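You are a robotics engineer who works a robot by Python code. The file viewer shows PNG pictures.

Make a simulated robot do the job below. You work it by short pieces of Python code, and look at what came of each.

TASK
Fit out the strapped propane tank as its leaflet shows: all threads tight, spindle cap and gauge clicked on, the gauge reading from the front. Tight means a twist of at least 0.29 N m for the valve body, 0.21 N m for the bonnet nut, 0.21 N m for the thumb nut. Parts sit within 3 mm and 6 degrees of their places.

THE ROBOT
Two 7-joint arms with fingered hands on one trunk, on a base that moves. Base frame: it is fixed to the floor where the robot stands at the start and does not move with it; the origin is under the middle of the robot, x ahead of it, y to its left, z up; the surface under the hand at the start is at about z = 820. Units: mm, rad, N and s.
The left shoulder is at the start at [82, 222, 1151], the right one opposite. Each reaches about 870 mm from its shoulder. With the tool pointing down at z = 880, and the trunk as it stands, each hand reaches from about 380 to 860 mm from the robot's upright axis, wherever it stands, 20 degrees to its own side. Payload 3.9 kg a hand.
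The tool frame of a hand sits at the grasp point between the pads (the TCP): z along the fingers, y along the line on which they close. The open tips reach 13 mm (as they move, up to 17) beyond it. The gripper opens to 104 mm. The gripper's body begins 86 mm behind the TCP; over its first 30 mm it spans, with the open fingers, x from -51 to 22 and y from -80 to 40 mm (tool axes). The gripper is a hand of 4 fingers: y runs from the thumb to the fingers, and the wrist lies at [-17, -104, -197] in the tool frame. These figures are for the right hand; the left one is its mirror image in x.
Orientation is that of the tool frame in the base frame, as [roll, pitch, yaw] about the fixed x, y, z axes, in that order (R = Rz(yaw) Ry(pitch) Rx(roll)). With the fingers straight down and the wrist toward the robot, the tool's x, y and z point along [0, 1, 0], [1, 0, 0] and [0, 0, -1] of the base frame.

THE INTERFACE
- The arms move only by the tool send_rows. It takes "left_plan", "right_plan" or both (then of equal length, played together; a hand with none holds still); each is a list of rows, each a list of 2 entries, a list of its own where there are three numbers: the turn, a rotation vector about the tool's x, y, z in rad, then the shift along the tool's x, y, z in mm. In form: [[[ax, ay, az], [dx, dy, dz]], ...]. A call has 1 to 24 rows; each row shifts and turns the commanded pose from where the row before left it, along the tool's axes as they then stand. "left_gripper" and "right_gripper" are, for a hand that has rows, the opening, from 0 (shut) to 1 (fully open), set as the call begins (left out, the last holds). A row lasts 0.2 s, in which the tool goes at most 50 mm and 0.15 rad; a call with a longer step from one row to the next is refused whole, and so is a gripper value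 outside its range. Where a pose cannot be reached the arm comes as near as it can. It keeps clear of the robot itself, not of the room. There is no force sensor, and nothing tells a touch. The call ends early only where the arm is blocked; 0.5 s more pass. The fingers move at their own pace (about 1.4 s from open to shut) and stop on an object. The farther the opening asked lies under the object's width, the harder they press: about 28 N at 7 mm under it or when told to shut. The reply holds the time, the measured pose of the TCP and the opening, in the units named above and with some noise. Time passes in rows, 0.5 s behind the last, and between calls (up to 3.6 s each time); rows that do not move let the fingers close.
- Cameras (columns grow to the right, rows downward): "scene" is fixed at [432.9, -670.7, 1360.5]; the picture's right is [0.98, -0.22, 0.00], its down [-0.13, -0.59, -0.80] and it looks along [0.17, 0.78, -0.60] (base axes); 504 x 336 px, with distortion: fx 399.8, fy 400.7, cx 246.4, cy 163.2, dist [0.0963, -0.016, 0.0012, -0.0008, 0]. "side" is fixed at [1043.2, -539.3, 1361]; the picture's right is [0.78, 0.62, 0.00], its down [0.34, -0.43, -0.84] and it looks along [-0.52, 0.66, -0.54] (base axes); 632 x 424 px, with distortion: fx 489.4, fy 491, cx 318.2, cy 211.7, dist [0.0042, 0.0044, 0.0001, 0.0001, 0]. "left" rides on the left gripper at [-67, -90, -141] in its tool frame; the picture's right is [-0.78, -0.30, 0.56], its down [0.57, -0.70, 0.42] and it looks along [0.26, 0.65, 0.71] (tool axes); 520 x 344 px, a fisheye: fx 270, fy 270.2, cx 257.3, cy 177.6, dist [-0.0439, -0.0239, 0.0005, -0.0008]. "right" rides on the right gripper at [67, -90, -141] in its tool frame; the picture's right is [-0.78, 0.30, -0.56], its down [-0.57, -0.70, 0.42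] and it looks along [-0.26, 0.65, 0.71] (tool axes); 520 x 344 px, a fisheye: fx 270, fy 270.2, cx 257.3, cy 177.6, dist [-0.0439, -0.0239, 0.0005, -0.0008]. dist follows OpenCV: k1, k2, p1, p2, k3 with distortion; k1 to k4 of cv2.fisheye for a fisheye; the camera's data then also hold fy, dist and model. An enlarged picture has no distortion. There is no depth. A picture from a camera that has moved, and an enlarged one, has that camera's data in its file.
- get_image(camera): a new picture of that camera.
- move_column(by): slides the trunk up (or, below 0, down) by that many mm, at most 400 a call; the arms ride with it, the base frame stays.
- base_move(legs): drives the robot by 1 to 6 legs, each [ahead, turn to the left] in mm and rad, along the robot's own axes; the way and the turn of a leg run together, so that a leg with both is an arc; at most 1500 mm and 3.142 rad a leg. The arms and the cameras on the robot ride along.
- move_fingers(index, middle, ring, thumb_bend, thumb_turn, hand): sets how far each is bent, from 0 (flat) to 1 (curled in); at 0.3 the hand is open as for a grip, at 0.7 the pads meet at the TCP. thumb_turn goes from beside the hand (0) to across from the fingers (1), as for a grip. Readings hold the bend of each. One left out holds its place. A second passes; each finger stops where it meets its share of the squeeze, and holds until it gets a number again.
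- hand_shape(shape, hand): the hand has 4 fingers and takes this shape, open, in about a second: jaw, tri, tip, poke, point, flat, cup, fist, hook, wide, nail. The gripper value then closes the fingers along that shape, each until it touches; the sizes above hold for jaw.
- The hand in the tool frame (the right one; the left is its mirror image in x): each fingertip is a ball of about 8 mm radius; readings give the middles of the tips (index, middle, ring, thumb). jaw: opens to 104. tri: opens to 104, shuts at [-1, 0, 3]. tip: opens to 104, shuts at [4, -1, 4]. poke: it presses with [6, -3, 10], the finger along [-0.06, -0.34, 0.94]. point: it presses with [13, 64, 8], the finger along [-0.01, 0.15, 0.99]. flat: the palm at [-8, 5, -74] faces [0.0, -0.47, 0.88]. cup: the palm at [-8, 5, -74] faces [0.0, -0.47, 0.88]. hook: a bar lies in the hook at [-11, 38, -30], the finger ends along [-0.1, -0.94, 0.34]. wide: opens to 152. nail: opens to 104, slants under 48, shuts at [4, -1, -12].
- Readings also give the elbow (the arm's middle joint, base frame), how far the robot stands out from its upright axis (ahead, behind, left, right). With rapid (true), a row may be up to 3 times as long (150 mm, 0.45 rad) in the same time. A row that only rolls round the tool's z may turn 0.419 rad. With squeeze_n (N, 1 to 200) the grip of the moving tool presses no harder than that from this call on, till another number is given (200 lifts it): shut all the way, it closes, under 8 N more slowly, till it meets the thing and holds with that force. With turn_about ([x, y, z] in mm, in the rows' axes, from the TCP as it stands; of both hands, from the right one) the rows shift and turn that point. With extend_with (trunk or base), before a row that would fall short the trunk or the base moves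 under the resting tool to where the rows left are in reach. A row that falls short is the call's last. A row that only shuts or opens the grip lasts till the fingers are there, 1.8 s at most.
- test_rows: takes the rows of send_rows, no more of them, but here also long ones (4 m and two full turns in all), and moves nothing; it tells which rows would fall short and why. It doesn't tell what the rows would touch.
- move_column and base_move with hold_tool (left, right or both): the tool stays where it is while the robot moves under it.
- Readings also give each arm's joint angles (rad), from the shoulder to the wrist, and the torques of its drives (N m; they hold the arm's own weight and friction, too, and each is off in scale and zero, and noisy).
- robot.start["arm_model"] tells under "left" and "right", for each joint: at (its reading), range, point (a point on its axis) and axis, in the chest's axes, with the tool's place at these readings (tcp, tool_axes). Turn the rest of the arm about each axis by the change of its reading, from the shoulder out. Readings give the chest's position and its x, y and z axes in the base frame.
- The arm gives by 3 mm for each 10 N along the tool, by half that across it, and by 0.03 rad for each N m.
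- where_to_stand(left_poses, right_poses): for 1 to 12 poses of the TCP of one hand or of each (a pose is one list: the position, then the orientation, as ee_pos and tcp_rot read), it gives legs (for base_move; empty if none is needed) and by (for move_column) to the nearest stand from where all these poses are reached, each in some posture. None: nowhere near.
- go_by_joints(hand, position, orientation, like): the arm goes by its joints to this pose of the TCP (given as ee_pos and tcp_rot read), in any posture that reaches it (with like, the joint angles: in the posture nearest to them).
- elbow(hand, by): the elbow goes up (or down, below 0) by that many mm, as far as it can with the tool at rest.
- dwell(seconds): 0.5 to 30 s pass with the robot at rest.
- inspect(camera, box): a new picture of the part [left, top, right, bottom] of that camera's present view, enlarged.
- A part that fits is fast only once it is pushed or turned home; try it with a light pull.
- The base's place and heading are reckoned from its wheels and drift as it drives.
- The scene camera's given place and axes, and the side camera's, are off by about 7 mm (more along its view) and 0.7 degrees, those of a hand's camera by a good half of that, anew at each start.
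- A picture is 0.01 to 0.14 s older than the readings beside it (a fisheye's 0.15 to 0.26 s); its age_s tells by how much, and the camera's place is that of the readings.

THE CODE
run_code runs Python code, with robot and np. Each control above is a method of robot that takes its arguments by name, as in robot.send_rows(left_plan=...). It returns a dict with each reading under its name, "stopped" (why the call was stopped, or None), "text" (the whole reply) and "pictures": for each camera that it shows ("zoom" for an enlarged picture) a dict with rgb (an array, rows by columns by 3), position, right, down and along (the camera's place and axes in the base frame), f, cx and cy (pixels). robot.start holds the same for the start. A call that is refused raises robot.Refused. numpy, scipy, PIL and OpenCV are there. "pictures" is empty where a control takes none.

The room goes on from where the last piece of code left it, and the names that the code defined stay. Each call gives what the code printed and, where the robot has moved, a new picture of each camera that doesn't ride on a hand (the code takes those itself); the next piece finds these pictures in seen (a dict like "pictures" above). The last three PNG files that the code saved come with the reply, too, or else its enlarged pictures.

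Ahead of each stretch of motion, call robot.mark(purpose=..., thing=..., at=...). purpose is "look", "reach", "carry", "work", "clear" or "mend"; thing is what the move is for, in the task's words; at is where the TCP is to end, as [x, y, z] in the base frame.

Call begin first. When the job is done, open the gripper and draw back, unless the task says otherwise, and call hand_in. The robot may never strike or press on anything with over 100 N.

Request:
begin()

```text
The code runs in /workdir/runs/start0.
time: 0.0
left_ee_pos: [563.2, 280.2, 1083.2]
left_tcp_rot: [-3.141, 0.002, 1.57]
left_gripper_width: 103.5
left_shape: jaw
left_bend: [0.3, 0.3, 0.3, 0.3, 0.98]
left_fingertips: [[-12.2, 59.4, 2.6], [11.6, 60.6, 4.4], [34.8, 59.6, 0.5], [-0.1, -59.7, 1.3]]
left_joint angles: [0.653, 1.222, -0.216, 2.138, 1.103, -1.607, 0.78]
left_joint torques: [13.32, 7.78, 9.92, -0.31, -1.36, 0.59, 0.03]
left_elbow: [218.5, 475.2, 1097.9]
right_ee_pos: [559.2, -158.9, 1116.4]
right_tcp_rot: [3.139, 0.0, 1.572]
right_gripper_width: 103.5
right_shape: jaw
right_bend: [0.3, 0.3, 0.3, 0.3, 0.98]
right_fingertips: [[11.9, 58.7, 2.4], [-11.0, 60.3, 4.0], [-35.0, 58.7, -0.3], [0.7, -59.6, 1.1]]
right_joint angles: [1.169, 1.161, -0.552, 1.813, -1.95, 1.641, -2.379]
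right_joint torques: [16.27, 5.79, 6.83, -1.79, 0.3, -0.58, 0.26]
right_elbow: [281.8, -438.0, 1169.5]
trunk travel left (down, up): [-600.0, 340.0]
robot x, y, heading: [-0.1, -2.3, 0.002]
stands out: [640.0, 235.0, 554.0, 513.0]
chest position: [0.7, 0.5, 1146.8]
chest axes: [[1.0, 0.0, -0.0002], [0.0, 1.0, 0.0], [0.0002, 0.0, 1.0]]
at 0 s; pictures: scene, side
```

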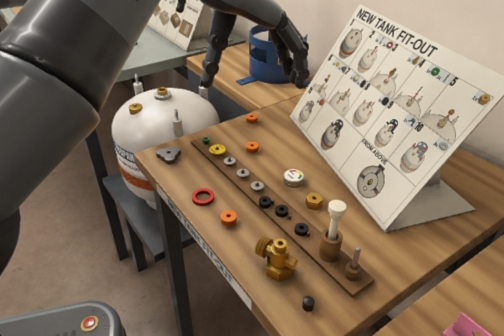

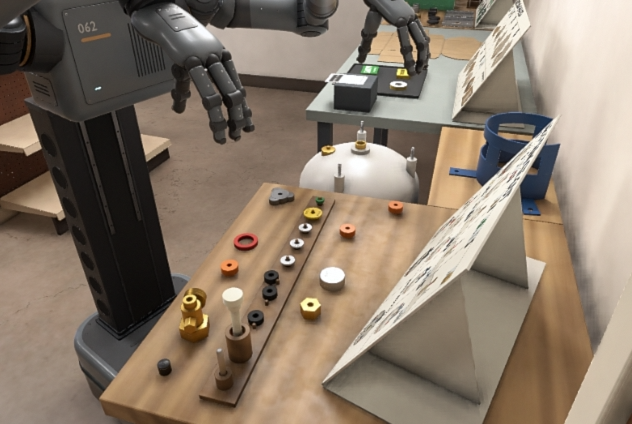

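```python
from PIL import Image
import cv2, json
def save(p,name,scale=1):
    im=Image.fromarray(p['rgb'].astype(np.uint8))
    if scale!=1: im=im.resize((int(im.width*scale),int(im.height*scale)),Image.LANCZOS)
    im.save(name)
r=robot.inspect(camera='scene',box=[290,0,504,235]); save(r['pictures']['zoom'],'a.png'); print(r['text']); print(r['pictures']['zoom']['rgb'].shape)
print(robot.start.keys())
print(robot.start['arm_model'])
```

```text
1.43 times; it has an f, cx and cy of its own
(332, 504, 3)
dict_keys(['stopped', 'text', 'time', 'left_ee_pos', 'left_tcp_rot', 'left_gripper_width', 'left_shape', 'left_bend', 'left_fingertips', 'left_joint angles', 'left_joint torques', 'left_elbow', 'right_ee_pos', 'right_tcp_rot', 'right_gripper_width', 'right_shape', 'right_bend', 'right_fingertips', 'right_joint angles', 'right_joint torques', 'right_elbow', 'trunk travel left (down, up)', 'robot x, y, heading', 'stands out', 'chest position', 'chest axes', 'pictures', 'arm_model'])
{'left': {'at': [0.65206, 1.22086, -0.21642, 2.13803, 1.10252, -1.60727, 0.78086], 'range': [[-1.15192, 2.96706], [-0.40143, 2.56563], [-2.56563, 2.56563], [0.03491, 2.51327], [-2.86234, 2.86234], [-2.00713, 2.00713], [-3.00197, 3.00197]], 'point': [[69.8, 153.5, 0.1], [82.3, 221.8, 4.1], [114.1, 300.1, -15.3], [214.7, 475.1, -48.8], [297.4, 416.9, 1.7], [458.3, 297.6, 133.5], [491.4, 297.6, 89.6]], 'axis': [[0.0001, -0.9553, -0.2955], [0.7947, -0.1793, 0.5798], [-0.3672, -0.9027, 0.2241], [0.3013, -0.3434, -0.8895], [-0.5449, 0.7036, -0.4562], [-0.5623, -0.7102, -0.4237], [-0.6018, 0.0, 0.7986]], 'slides': [False, False, False, False, False, False, False], 'tcp': [562.7, 280.8, -63.1], 'tool_axes': [[0.0002, 1.0, 0.0002], [1.0, -0.0002, 0.0], [0.0, 0.0002, -1.0]]}, 'right': {'at': [1.16972,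 1.16134, -0.55117, 1.81357, -1.94988, 1.64096, -2.37906], 'range': [[-1.15192, 2.96706], [-0.40143, 2.56563], [-2.56563, 2.56563], [0.03491, 2.51327], [-2.86234, 2.86234], [-2.00713, 2.00713], [-3.00197, 3.00197]], 'point': [[69.8, -153.6, 0.1], [88.7, -219.4, 12.0], [140.7, -288.8, 10.4], [282.9, -435.5, 21.6], [363.5, -379.8, 78.1], [453.1, -175.5, 166.1], [486.2, -175.5, 122.2]], 'axis': [[-0.0001, -0.9553, 0.2955], [-0.3902, -0.272, -0.8796], [0.5997, -0.8, -0.0186], [-0.3908, -0.3131, 0.8656], [0.5336, 0.6892, 0.4902], [-0.5522, 0.7229, -0.4154], [0.6017, 0.0006, -0.7987]], 'slides': [False, False, False, False, False, False, False], 'tcp': [557.5, -158.6, -30.4], 'tool_axes': [[-0.0005, 1.0, 0.0004], [1.0, 0.0005, -0.0002], [-0.0002, 0.0004, -1.0]]}}
at 0 s; pictures: a.png
```

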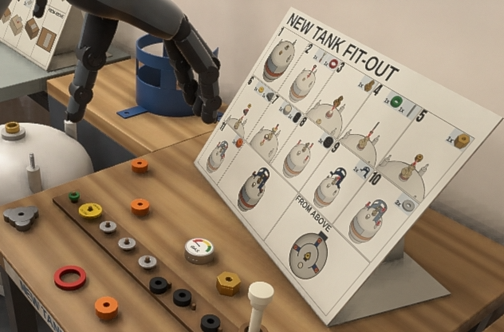

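```python
def zoom(cam,box,name,scale=2):
    r=robot.inspect(camera=cam,box=box); p=r['pictures']['zoom']; save(p,name,scale); return p
zoom('scene',[325,15,409,71],'a.png')
zoom('scene',[365,45,449,101],'b.png')
zoom('scene',[415,65,499,121],'c.png')
```

```text
at 0 s; pictures: a.png, b.png, c.png
```

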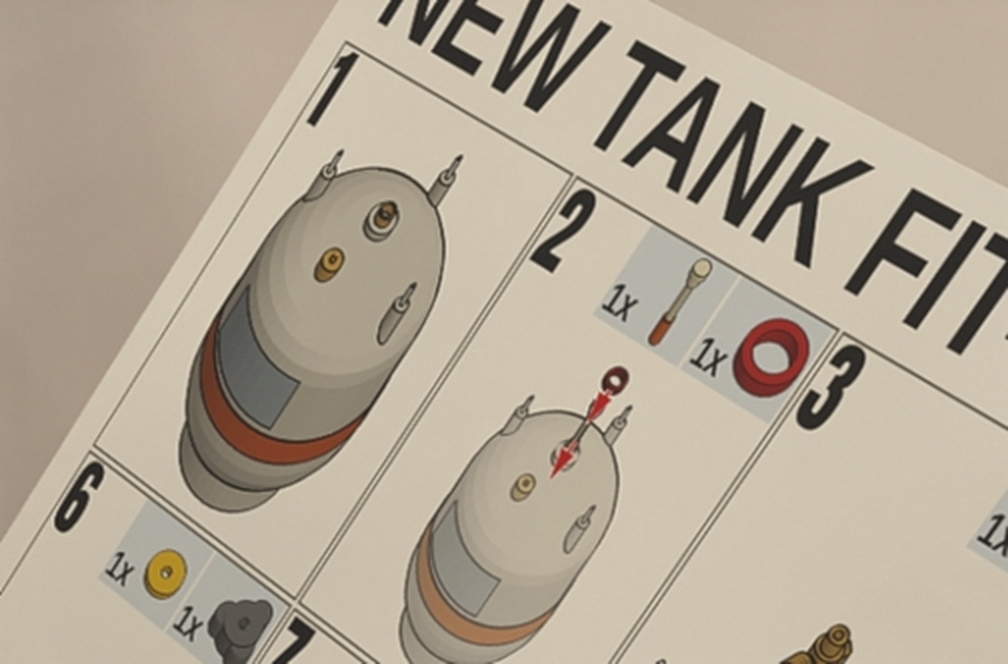

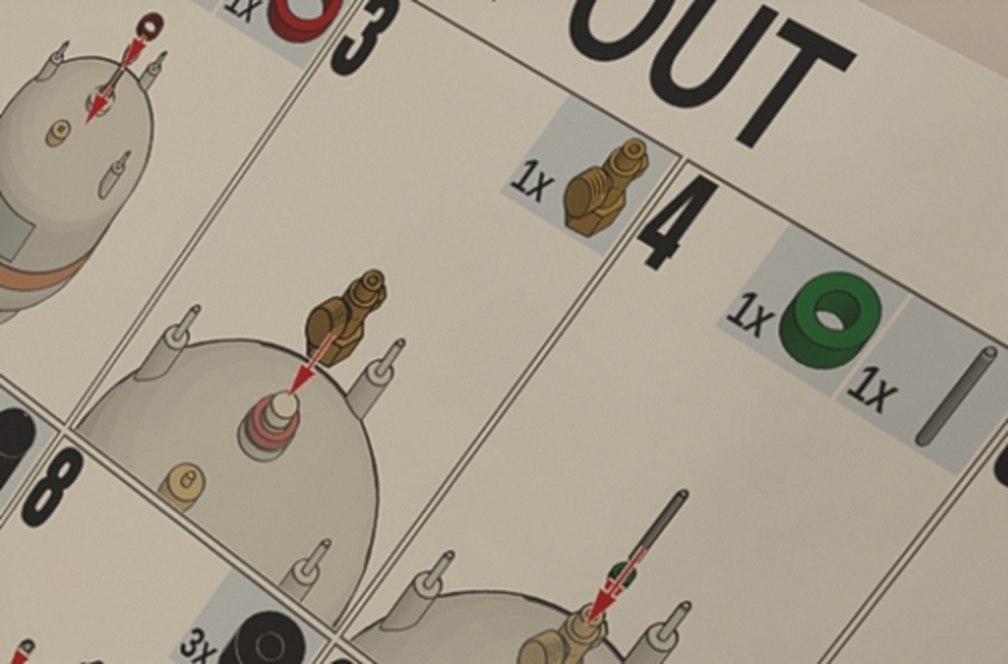

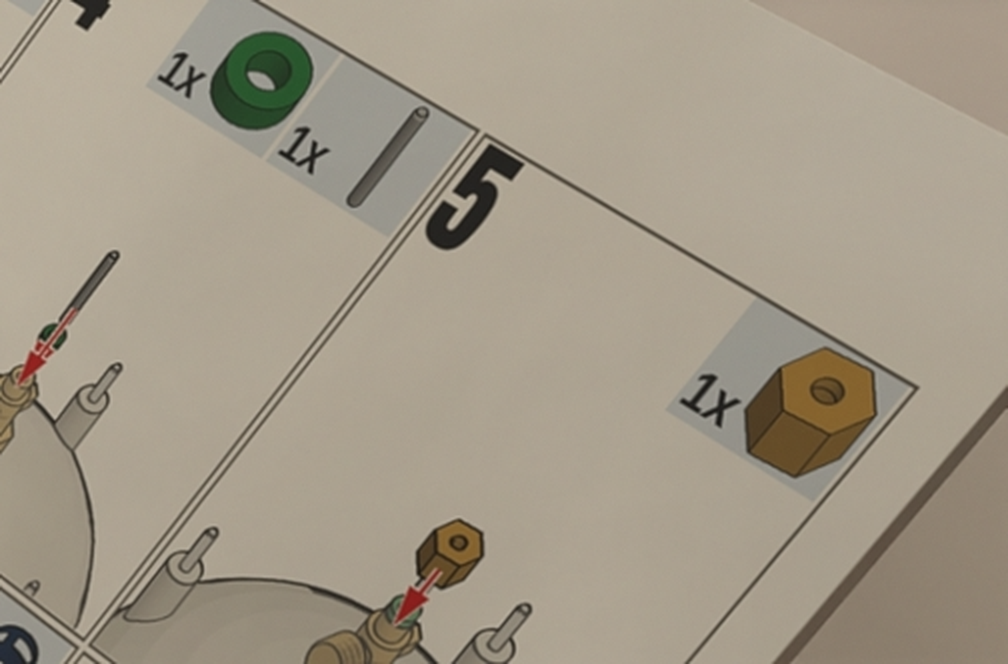

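```python
for c in ['left','right']:
    r=robot.get_image(camera=c); p=r['pictures'][c]; save(p,c+'.png',2); print({k:v for k,v in p.items() if k!='rgb'})
```

```text
{'position': array([ 473.6,  214.1, 1224.6]), 'right': array([-0.2958, -0.7755, -0.5578]), 'down': array([-0.7015,  0.5727, -0.4242]), 'along': array([ 0.6484,  0.2658, -0.7134]), 'f': 270.0, 'cx': 257.3, 'cy': 177.6, 'fy': 270.2, 'dist': array([-0.0439, -0.0239,  0.0005, -0.0008]), 'model': 'fisheye', 'age_s': 0.245}
{'position': array([ 467.4,  -90.5, 1257.5]), 'right': array([ 0.2975, -0.7756,  0.5566]), 'down': array([-0.7011, -0.5733, -0.4241]), 'along': array([ 0.6481, -0.264 , -0.7143]), 'f': 270.0, 'cx': 257.3, 'cy': 177.6, 'fy': 270.2, 'dist': array([-0.0439, -0.0239,  0.0005, -0.0008]), 'model': 'fisheye', 'age_s': 0.217}
at 0 s; pictures: left.png, right.png
```

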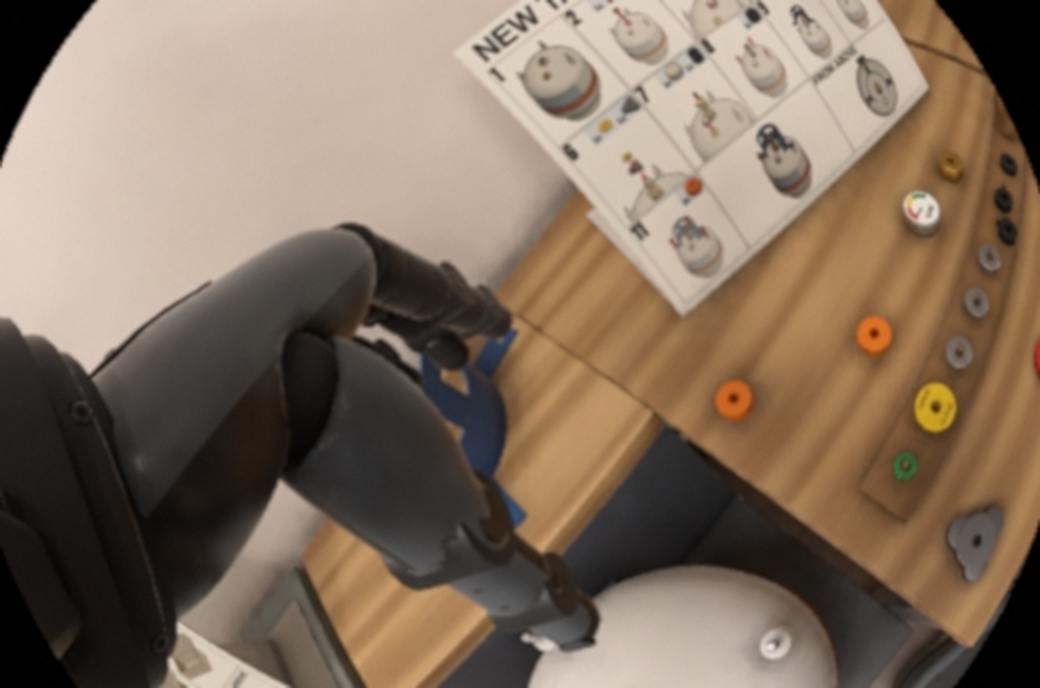

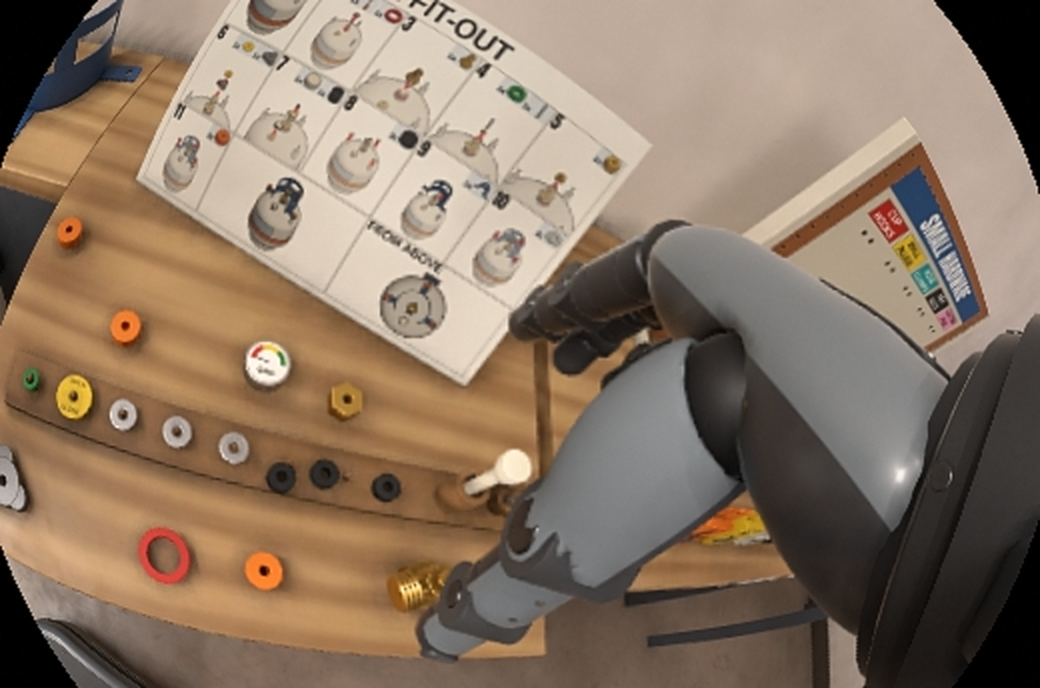

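```python
zoom('right',[130,0,220,60],'a.png')
zoom('right',[80,10,170,70],'b.png')
zoom('right',[120,30,210,100],'c.png')
```

```text
at 0 s; pictures: a.png, b.png, c.png
```

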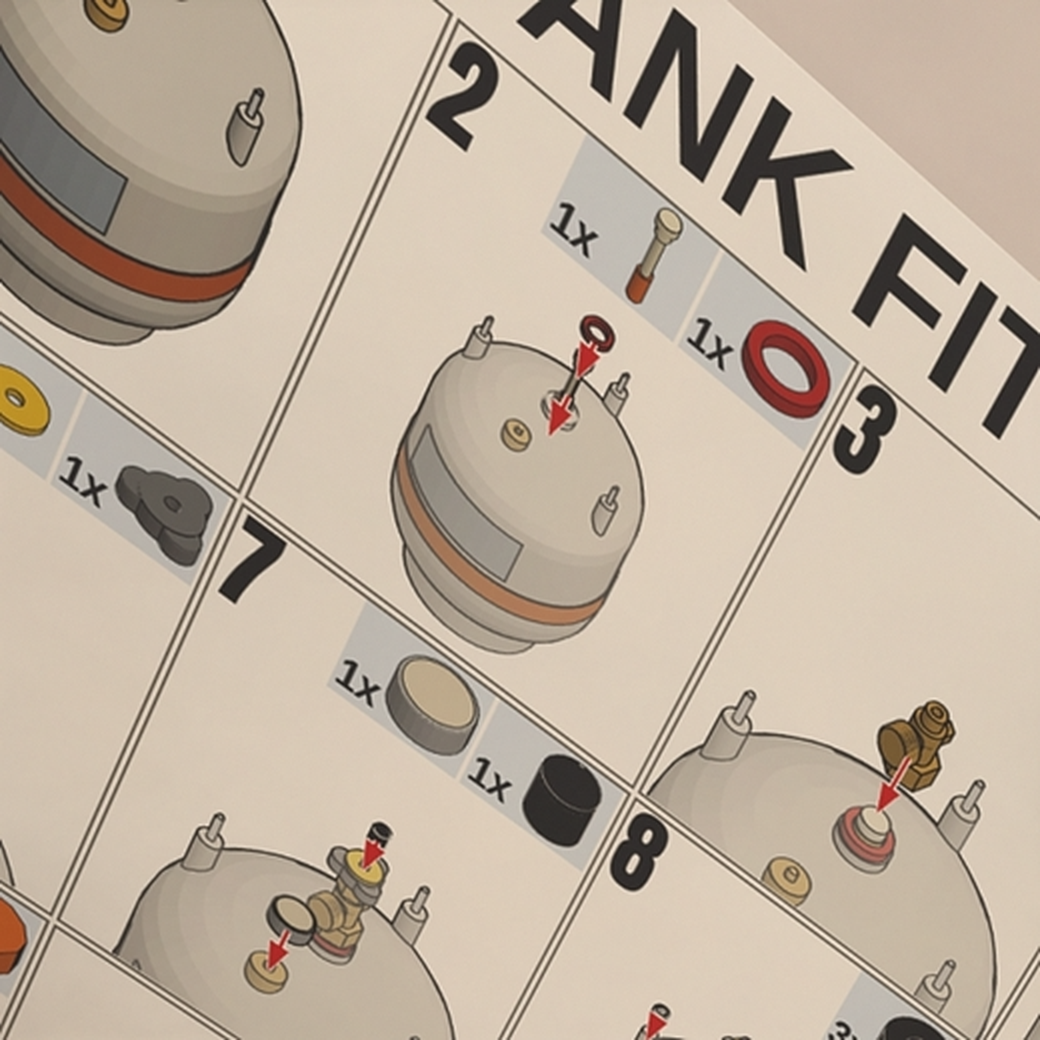

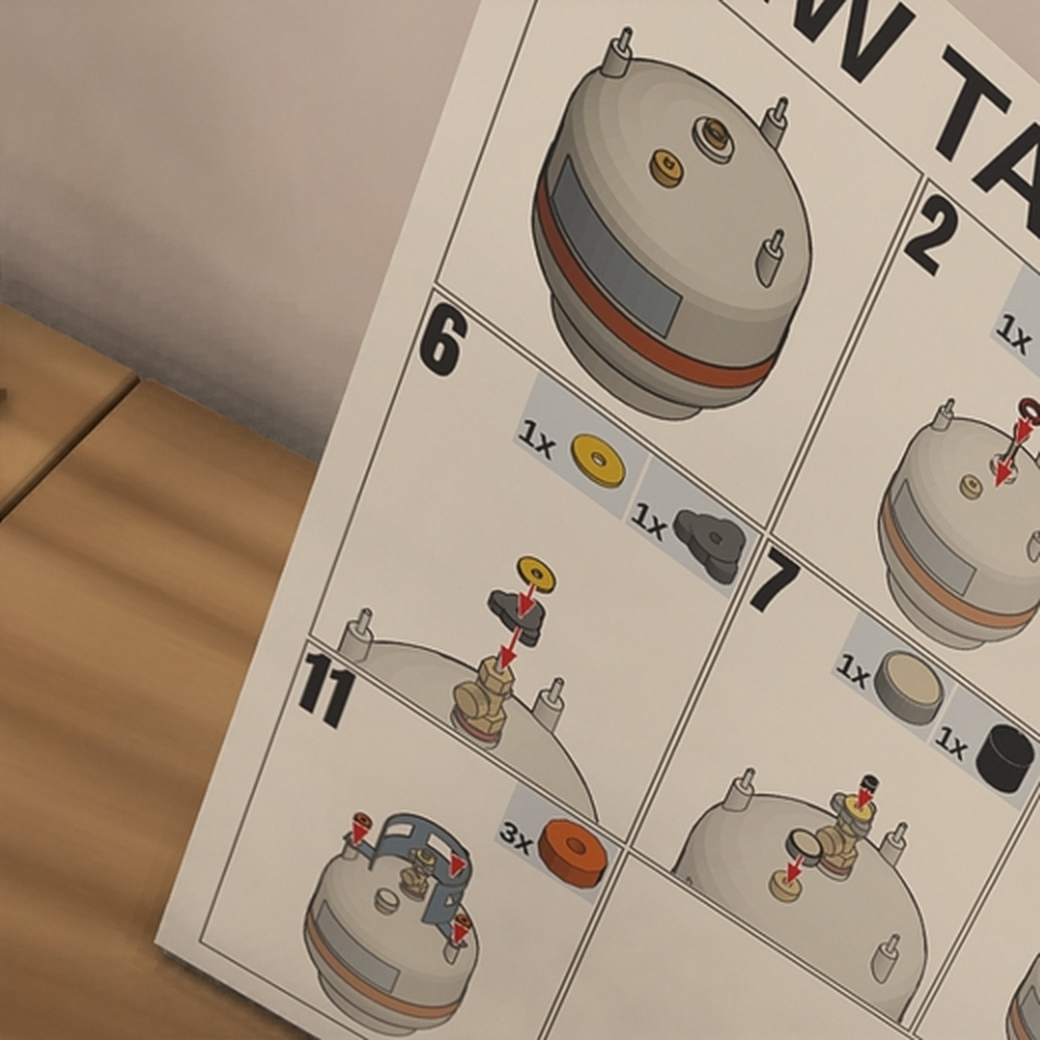

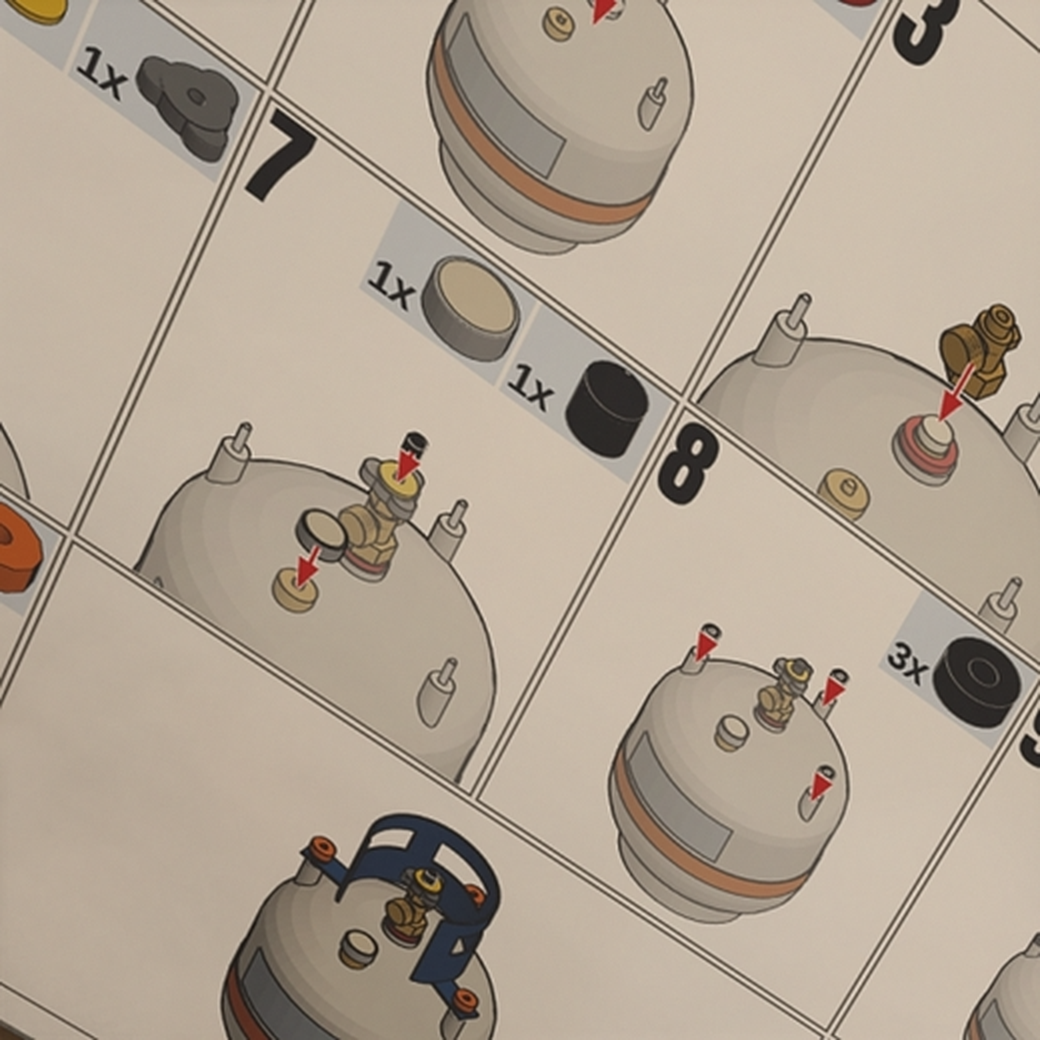

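```python
zoom('scene',[305,50,389,106],'a.png')
zoom('scene',[345,75,429,131],'b.png')
zoom('scene',[385,95,469,151],'c.png')
```

```text
at 0 s; pictures: a.png, b.png, c.png
```

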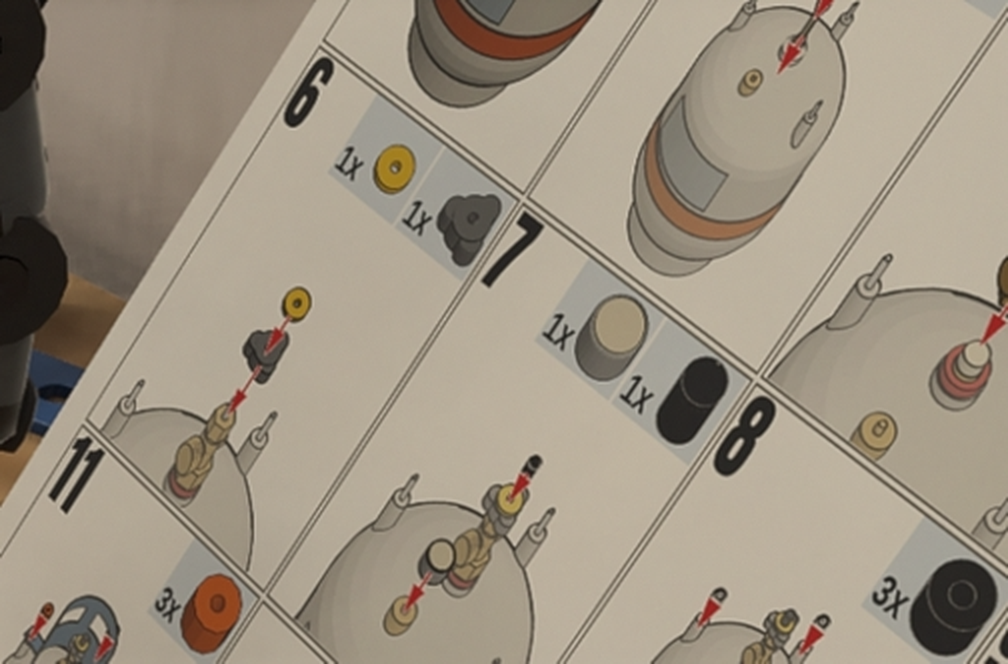

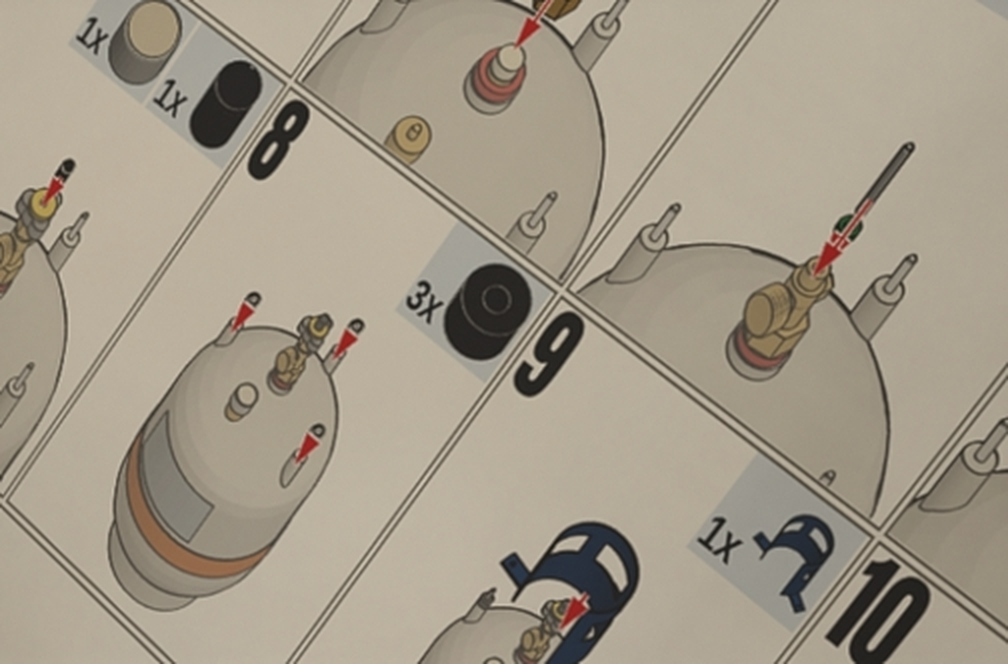

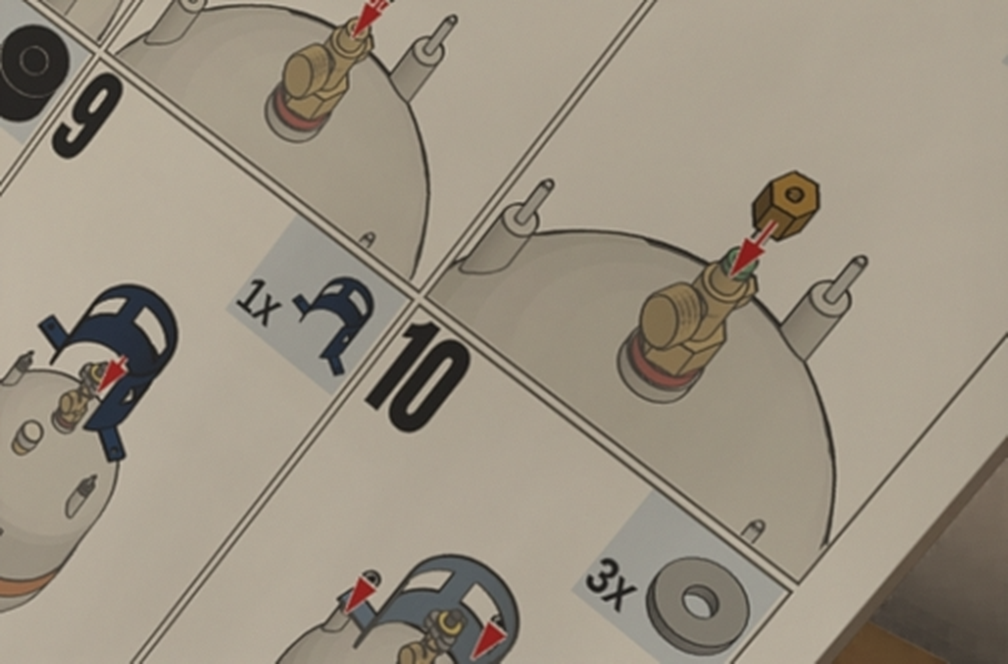

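```python
zoom('scene',[285,85,369,141],'a.png')
zoom('scene',[330,155,414,211],'b.png')
zoom('scene',[375,120,459,176],'c.png')
```

```text
at 0 s; pictures: a.png, b.png, c.png
```

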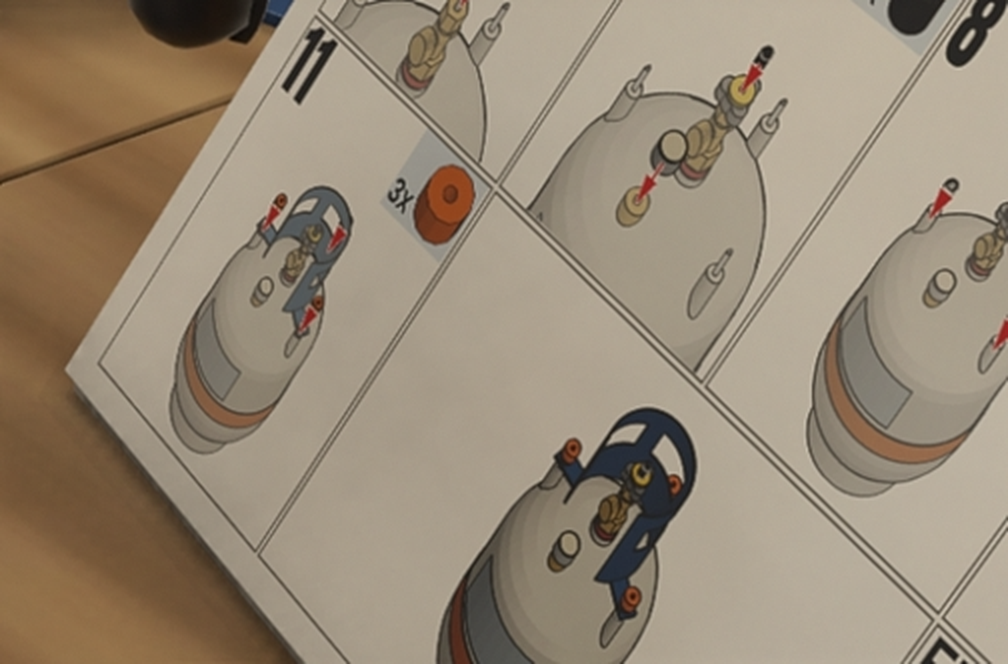

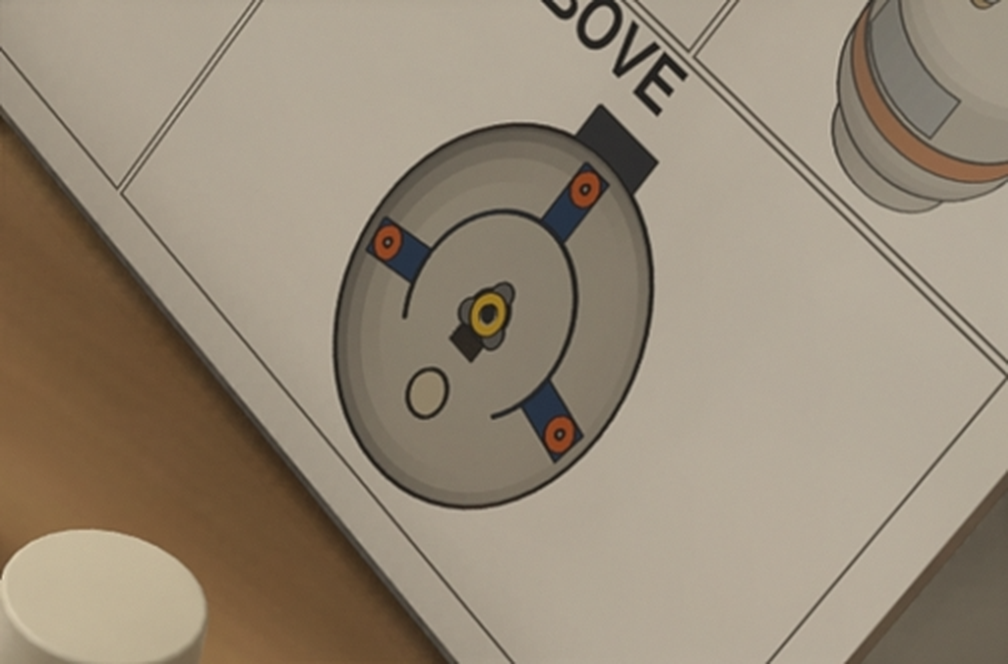

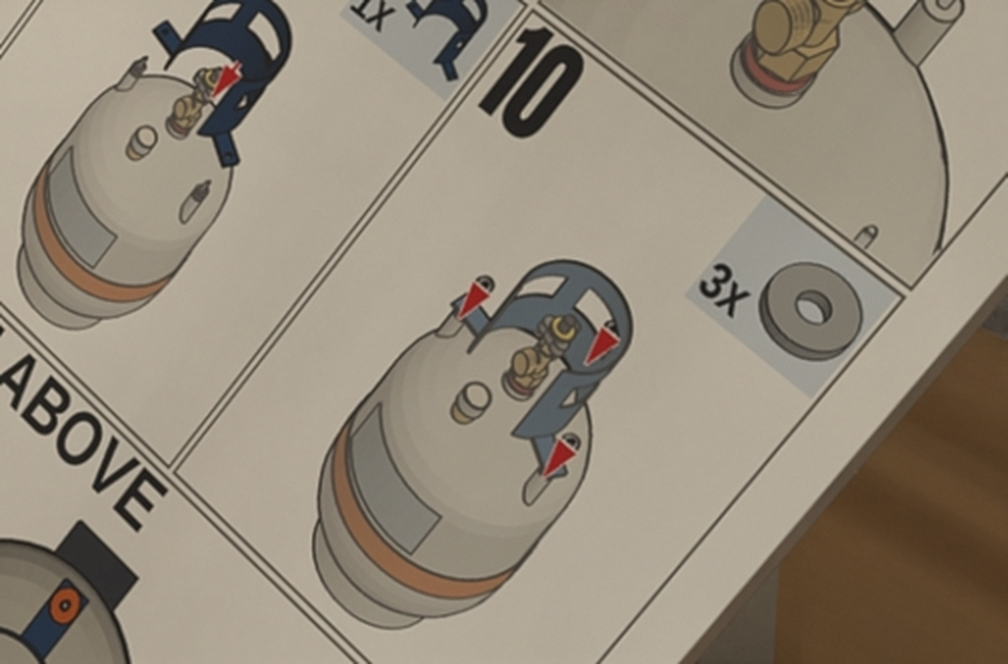

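```python
Z={}
Z['s1']=zoom('scene',[100,65,226,149],'a.png')
Z['s2']=zoom('scene',[145,120,271,204],'b.png')
Z['s3']=zoom('scene',[240,160,366,244],'c.png')
for k in Z: print({a:b for a,b in Z[k].items() if a!='rgb'})
```

```text
{'position': array([ 432.9, -670.7, 1360.5]), 'right': array([ 0.976 , -0.2179,  0.    ]), 'down': array([-0.1308, -0.5857, -0.7999]), 'along': array([ 0.1743,  0.7806, -0.6002]), 'f': 1589.7, 'cx': 579.4, 'cy': 387.6, 'age_s': 0.08}
{'position': array([ 432.9, -670.7, 1360.5]), 'right': array([ 0.976 , -0.2179,  0.    ]), 'down': array([-0.1308, -0.5857, -0.7999]), 'along': array([ 0.1743,  0.7806, -0.6002]), 'f': 1585.0, 'cx': 402.8, 'cy': 170.5, 'age_s': 0.08}
{'position': array([ 432.9, -670.7, 1360.5]), 'right': array([ 0.976 , -0.2179,  0.    ]), 'down': array([-0.1308, -0.5857, -0.7999]), 'along': array([ 0.1743,  0.7806, -0.6002]), 'f': 1589.7, 'cx': 28.6, 'cy': 12.7, 'age_s': 0.08}
at 0 s; pictures: a.png, b.png, c.png
```

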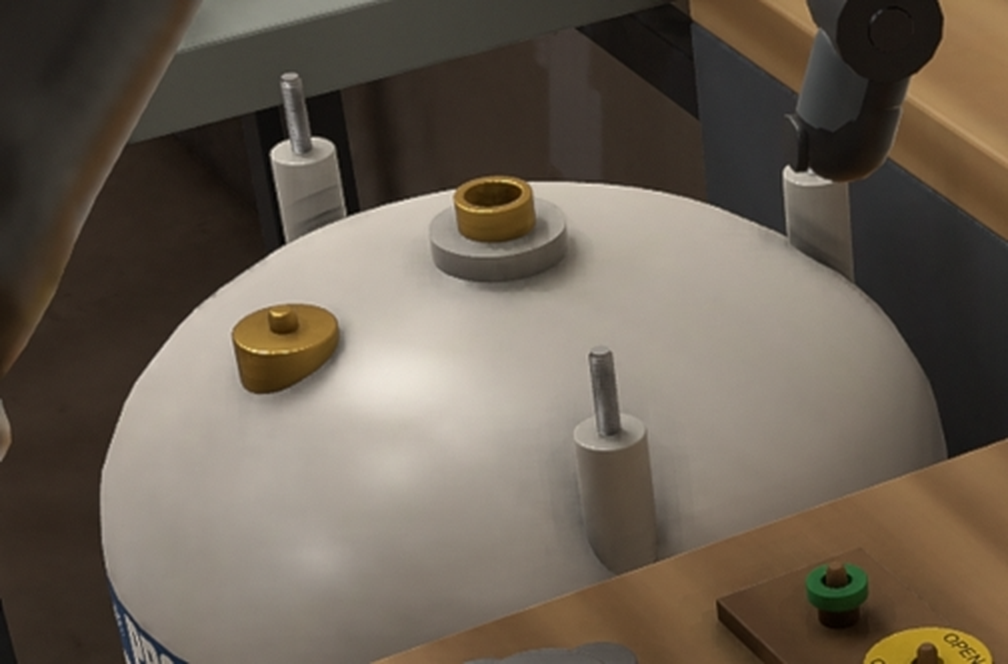

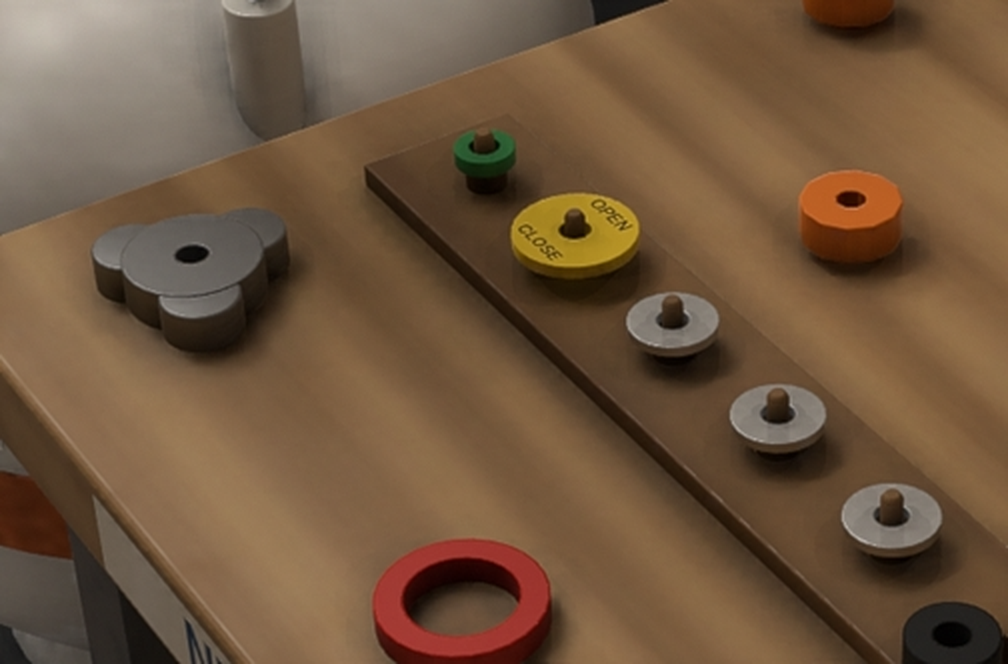

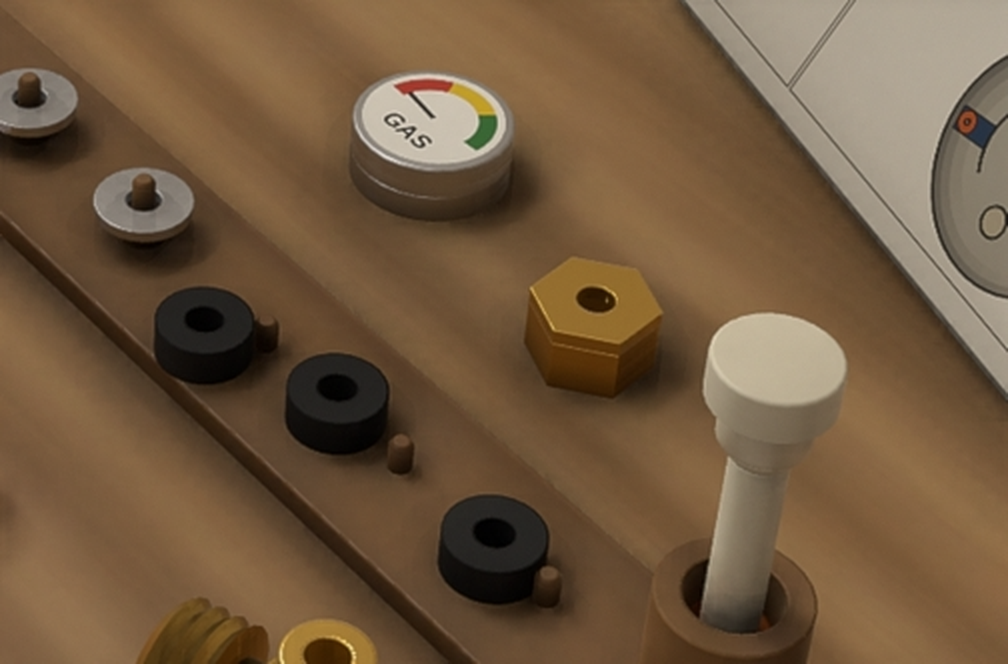

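```python
Z['d1']=zoom('side',[295,110,425,197],'a.png',1.7)
Z['d2']=zoom('side',[220,180,370,280],'b.png',1.7)
Z['d3']=zoom('side',[140,260,350,400],'c.png',1.7)
for k in ['d1','d2','d3']: print({a:b for a,b in Z[k].items() if a!='rgb'},Z[k]['rgb'].shape)
```

```text
{'position': array([1043.2, -539.3, 1361. ]), 'right': array([0.7825, 0.6227, 0.    ]), 'down': array([ 0.339 , -0.426 , -0.8388]), 'along': array([-0.5223,  0.6563, -0.5444]), 'f': 2378.7, 'cx': 112.7, 'cy': 492.7, 'age_s': 0.094} (421, 632, 3)
{'position': array([1043.2, -539.3, 1361. ]), 'right': array([0.7825, 0.6227, 0.    ]), 'down': array([ 0.339 , -0.426 , -0.8388]), 'along': array([-0.5223,  0.6563, -0.5444]), 'f': 2062.5, 'cx': 413.5, 'cy': 133.7, 'age_s': 0.094} (421, 632, 3)
{'position': array([1043.2, -539.3, 1361. ]), 'right': array([0.7825, 0.6227, 0.    ]), 'down': array([ 0.339 , -0.426 , -0.8388]), 'along': array([-0.5223,  0.6563, -0.5444]), 'f': 1473.9, 'cx': 536.1, 'cy': -144.2, 'age_s': 0.094} (421, 632, 3)
at 0 s; pictures: a.png, b.png, c.png
```

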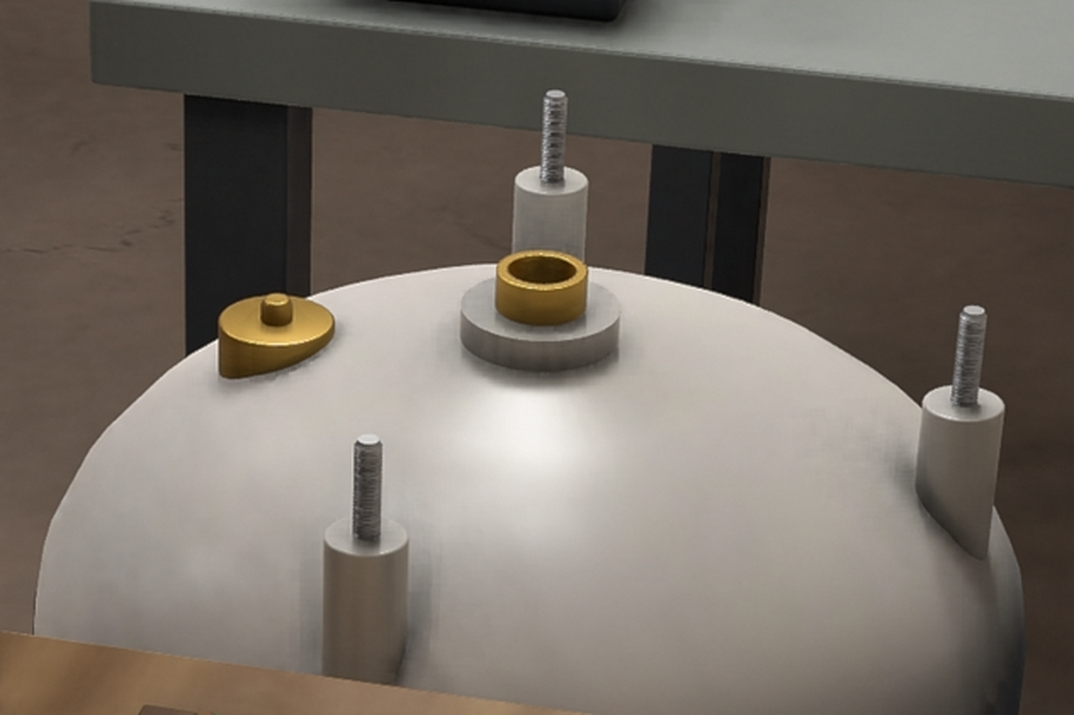

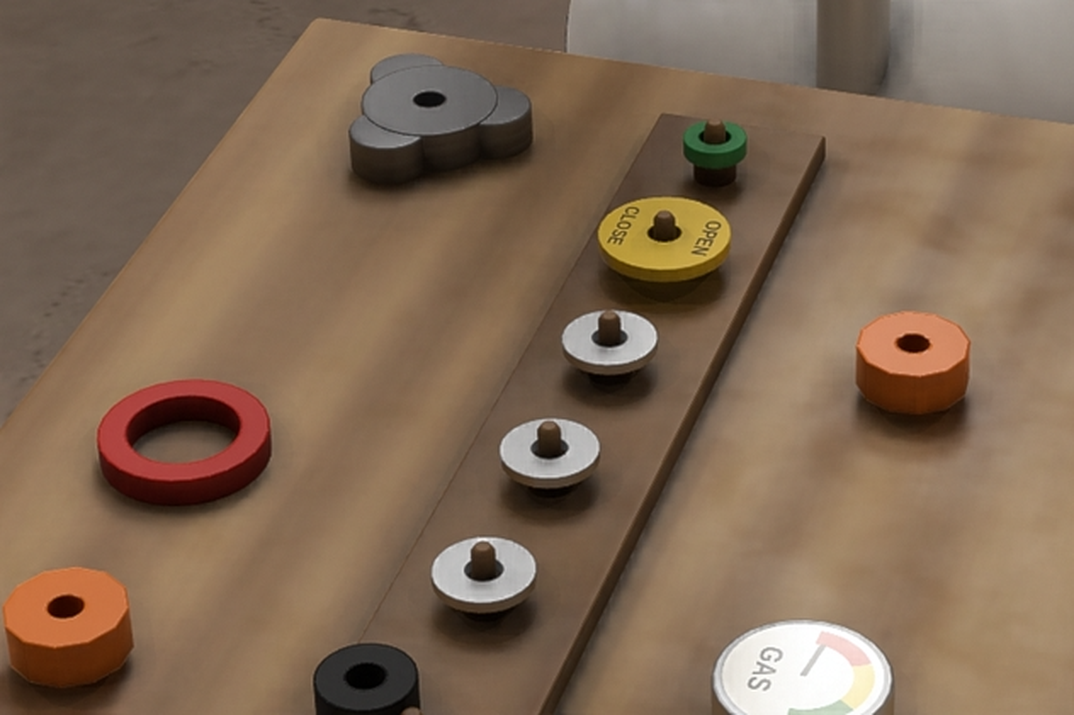

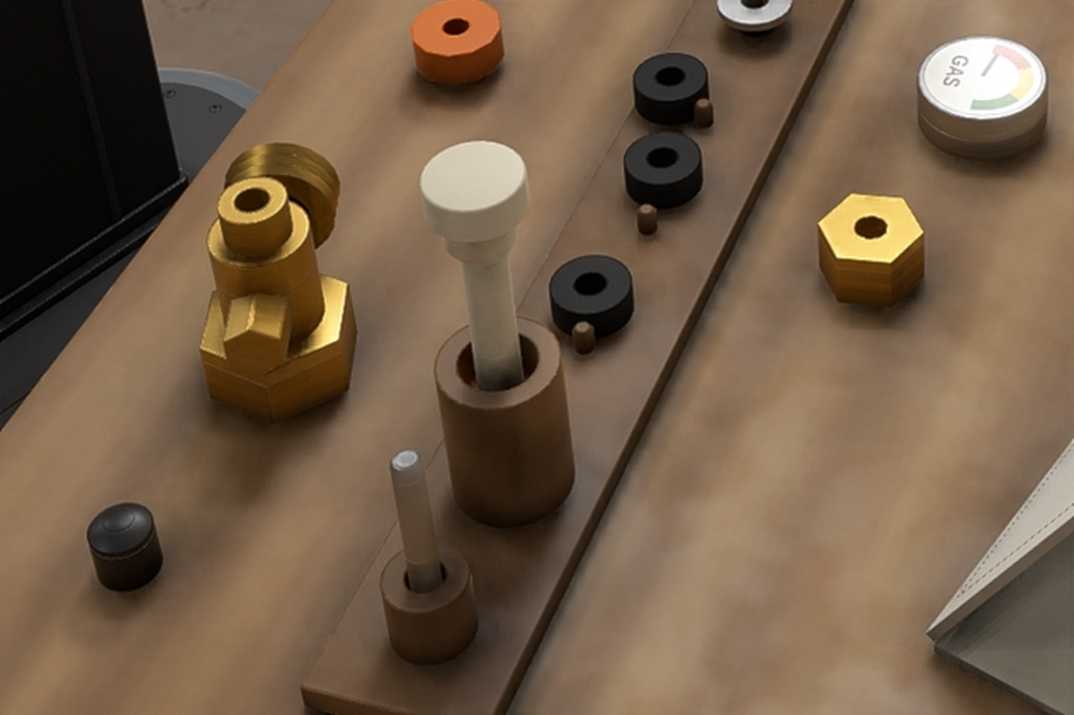

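```python
from scipy.spatial.transform import Rotation as Rot
from scipy.optimize import least_squares
np.set_printoptions(precision=2,suppress=True,linewidth=160)
def camR(p):
    M=np.array([p['right'],p['down'],p['along']],float).T
    U,S,Vt=np.linalg.svd(M); return U@Vt
def ray0(p,u,v,s=1):
    u=(u+0.5)/s-0.5; v=(v+0.5)/s-0.5
    d=np.array([(u-p['cx'])/p['f'],(v-p['cy'])/p['f'],1.0]); d=camR(p)@d
    return np.array(p['position'],float),d/np.linalg.norm(d)
def tri(rays):
    A=np.zeros((3,3));b=np.zeros(3)
    for o,d in rays:
        M=np.eye(3)-np.outer(d,d);A+=M;b+=M@o
    x=np.linalg.solve(A,b)
    return x,[float(np.linalg.norm(np.cross(x-o,d))) for o,d in rays]
def onz(r,z):
    o,d=r; return o+d*(z-o[2])/d[2]
pk={'neck':(('s1',493,191),('d1',541,267)),'gpin':(('s1',282,312),('d1',276,299)),'studL':(('s1',289,76),('d1',555,94)),'studLb':(('s1',303,150),('d1',551,180)),
'studR':(('s1',600,351),('d1',368,439)),'studRb':(('s1',610,431),('d1',366,537)),
'wheel':(('s2',192,253),('d2',429,99)),'green':(('s2',484,132),('d2',714,124)),'yellow':(('s2',574,212),('d2',665,214)),'w1':(('s2',672,298),('d2',610,315)),'w2':(('s2',778,393),('d2',549,425)),'w3':(('s2',891,493),('d2',483,545)),
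'red':(('s2',462,596),('d2',184,428)),'tn2':(('s2',850,199),('d2',913,343)),
'g1':(('s3',204,319),('d3',670,76)),'g2':(('s3',337,387),('d3',662,157)),'g3':(('s3',494,532),('d3',590,285)),'gauge':(('s3',433,119),('d3',983,77)),'bonnet':(('s3',596,299),('d3',871,227)),'tube':(('s3',777,359),('d3',474,176)),'valve':(('s3',327,655),('d3',252,200))}
for k,v in pk.items():
    x,e=tri([ray0(Z[a],u,w,2 if a[0]=='s' else 1.7) for a,u,w in v]); print(k,x,np.round(e,1))
```

```text
neck [425.78 406.85 837.76] [0. 0.]
gpin [346.93 377.6  813.94] [0.6 0.6]
studL [354.24 519.67 839.03] [0.5 0.5]
studLb [354.61 519.34 808.27] [0.3 0.3]
studR [454.08 279.66 838.88] [0.8 0.8]
studRb [454.23 279.78 807.87] [0.7 0.7]
wheel [422.43 109.36 824.86] [1.2 1.2]
green [512.62 131.9  839.75] [1.1 1.1]
yellow [532.23  85.2  839.79] [1.7 1.7]
w1 [552.12  37.62 839.94] [2. 2.]
w2 [571.9  -10.3  840.02] [2.6 2.6]
w3 [591.44 -57.46 840.15] [3. 3.]
red [479.84 -49.47 819.25] [2.9 2.9]
tn2 [614.85  86.72 831.41] [2. 2.]
g1 [ 595.63 -103.82  831.91] [3.3 3.3]
g2 [ 620.64 -134.35  832.36] [3.7 3.7]
g3 [ 642.01 -187.83  832.2 ] [4.1 4.1]
gauge [675.3  -41.64 832.68] [3. 3.]
bonnet [ 692.   -119.53  834.1 ] [3.8 3.8]
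tube [ 671.33 -247.82  934.45] [4. 4.]
valve [ 580.26 -253.44  877.33] [4.3 4.3]
at 0 s; pictures: none, as the robot has not moved
```

```python
import time
t=time.time()
for i in range(3):
    r=robot.get_image(camera='right'); p=r['pictures']['right']; print(p['position'],p['along']*1000, [k for k in r])
print(time.time()-t); print(r['text'])
r=robot.inspect(camera='right',box=[100,160,160,220]); p=r['pictures']['zoom']; print({a:b for a,b in p.items() if a!='rgb'},p['rgb'].shape, r['text'])
r=robot.inspect(camera='right',box=[120,170,140,190]); p=r['pictures']['zoom']; print({a:b for a,b in p.items() if a!='rgb'},p['rgb'].shape, r['text'])
Z['c1']=zoom('side',[435,100,585,225],'a.png',1.7)
Z['c2']=zoom('scene',[215,10,335,95],'b.png',2)
Z['t']=zoom('scene',[70,70,250,280],'c.png',2)
import subprocess; print(subprocess.run('date -u',shell=True,capture_output=True).stdout)
```

```text
[ 467.4  -90.5 1257.5] [ 648.1 -264.  -714.3] ['stopped', 'text', 'taken', 'pictures']
[ 467.4  -90.5 1257.5] [ 648.1 -264.  -714.3] ['stopped', 'text', 'taken', 'pictures']
[ 467.4  -90.5 1257.5] [ 648.1 -264.  -714.3] ['stopped', 'text', 'taken', 'pictures']
1.7202885150909424
taken
{'position': array([ 467.4,  -90.5, 1257.5]), 'right': array([ 0.3 , -0.78,  0.56]), 'down': array([-0.7 , -0.57, -0.42]), 'along': array([ 0.65, -0.26, -0.71]), 'f': 1713.6, 'cx': 1170.1, 'cy': 167.0, 'age_s': 0.217} (520, 520, 3) 6.35 times; it has an f, cx and cy of its own
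{'position': array([ 467.4,  -90.5, 1257.5]), 'right': array([ 0.3 , -0.78,  0.56]), 'down': array([-0.7 , -0.57, -0.42]), 'along': array([ 0.65, -0.26, -0.71]), 'f': 1939.8, 'cx': 1264.5, 'cy': 240.6, 'age_s': 0.217} (520, 520, 3) 7.18 times; it has an f, cx and cy of its own
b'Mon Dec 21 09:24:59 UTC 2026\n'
at 0 s; pictures: a.png, b.png, c.png
```

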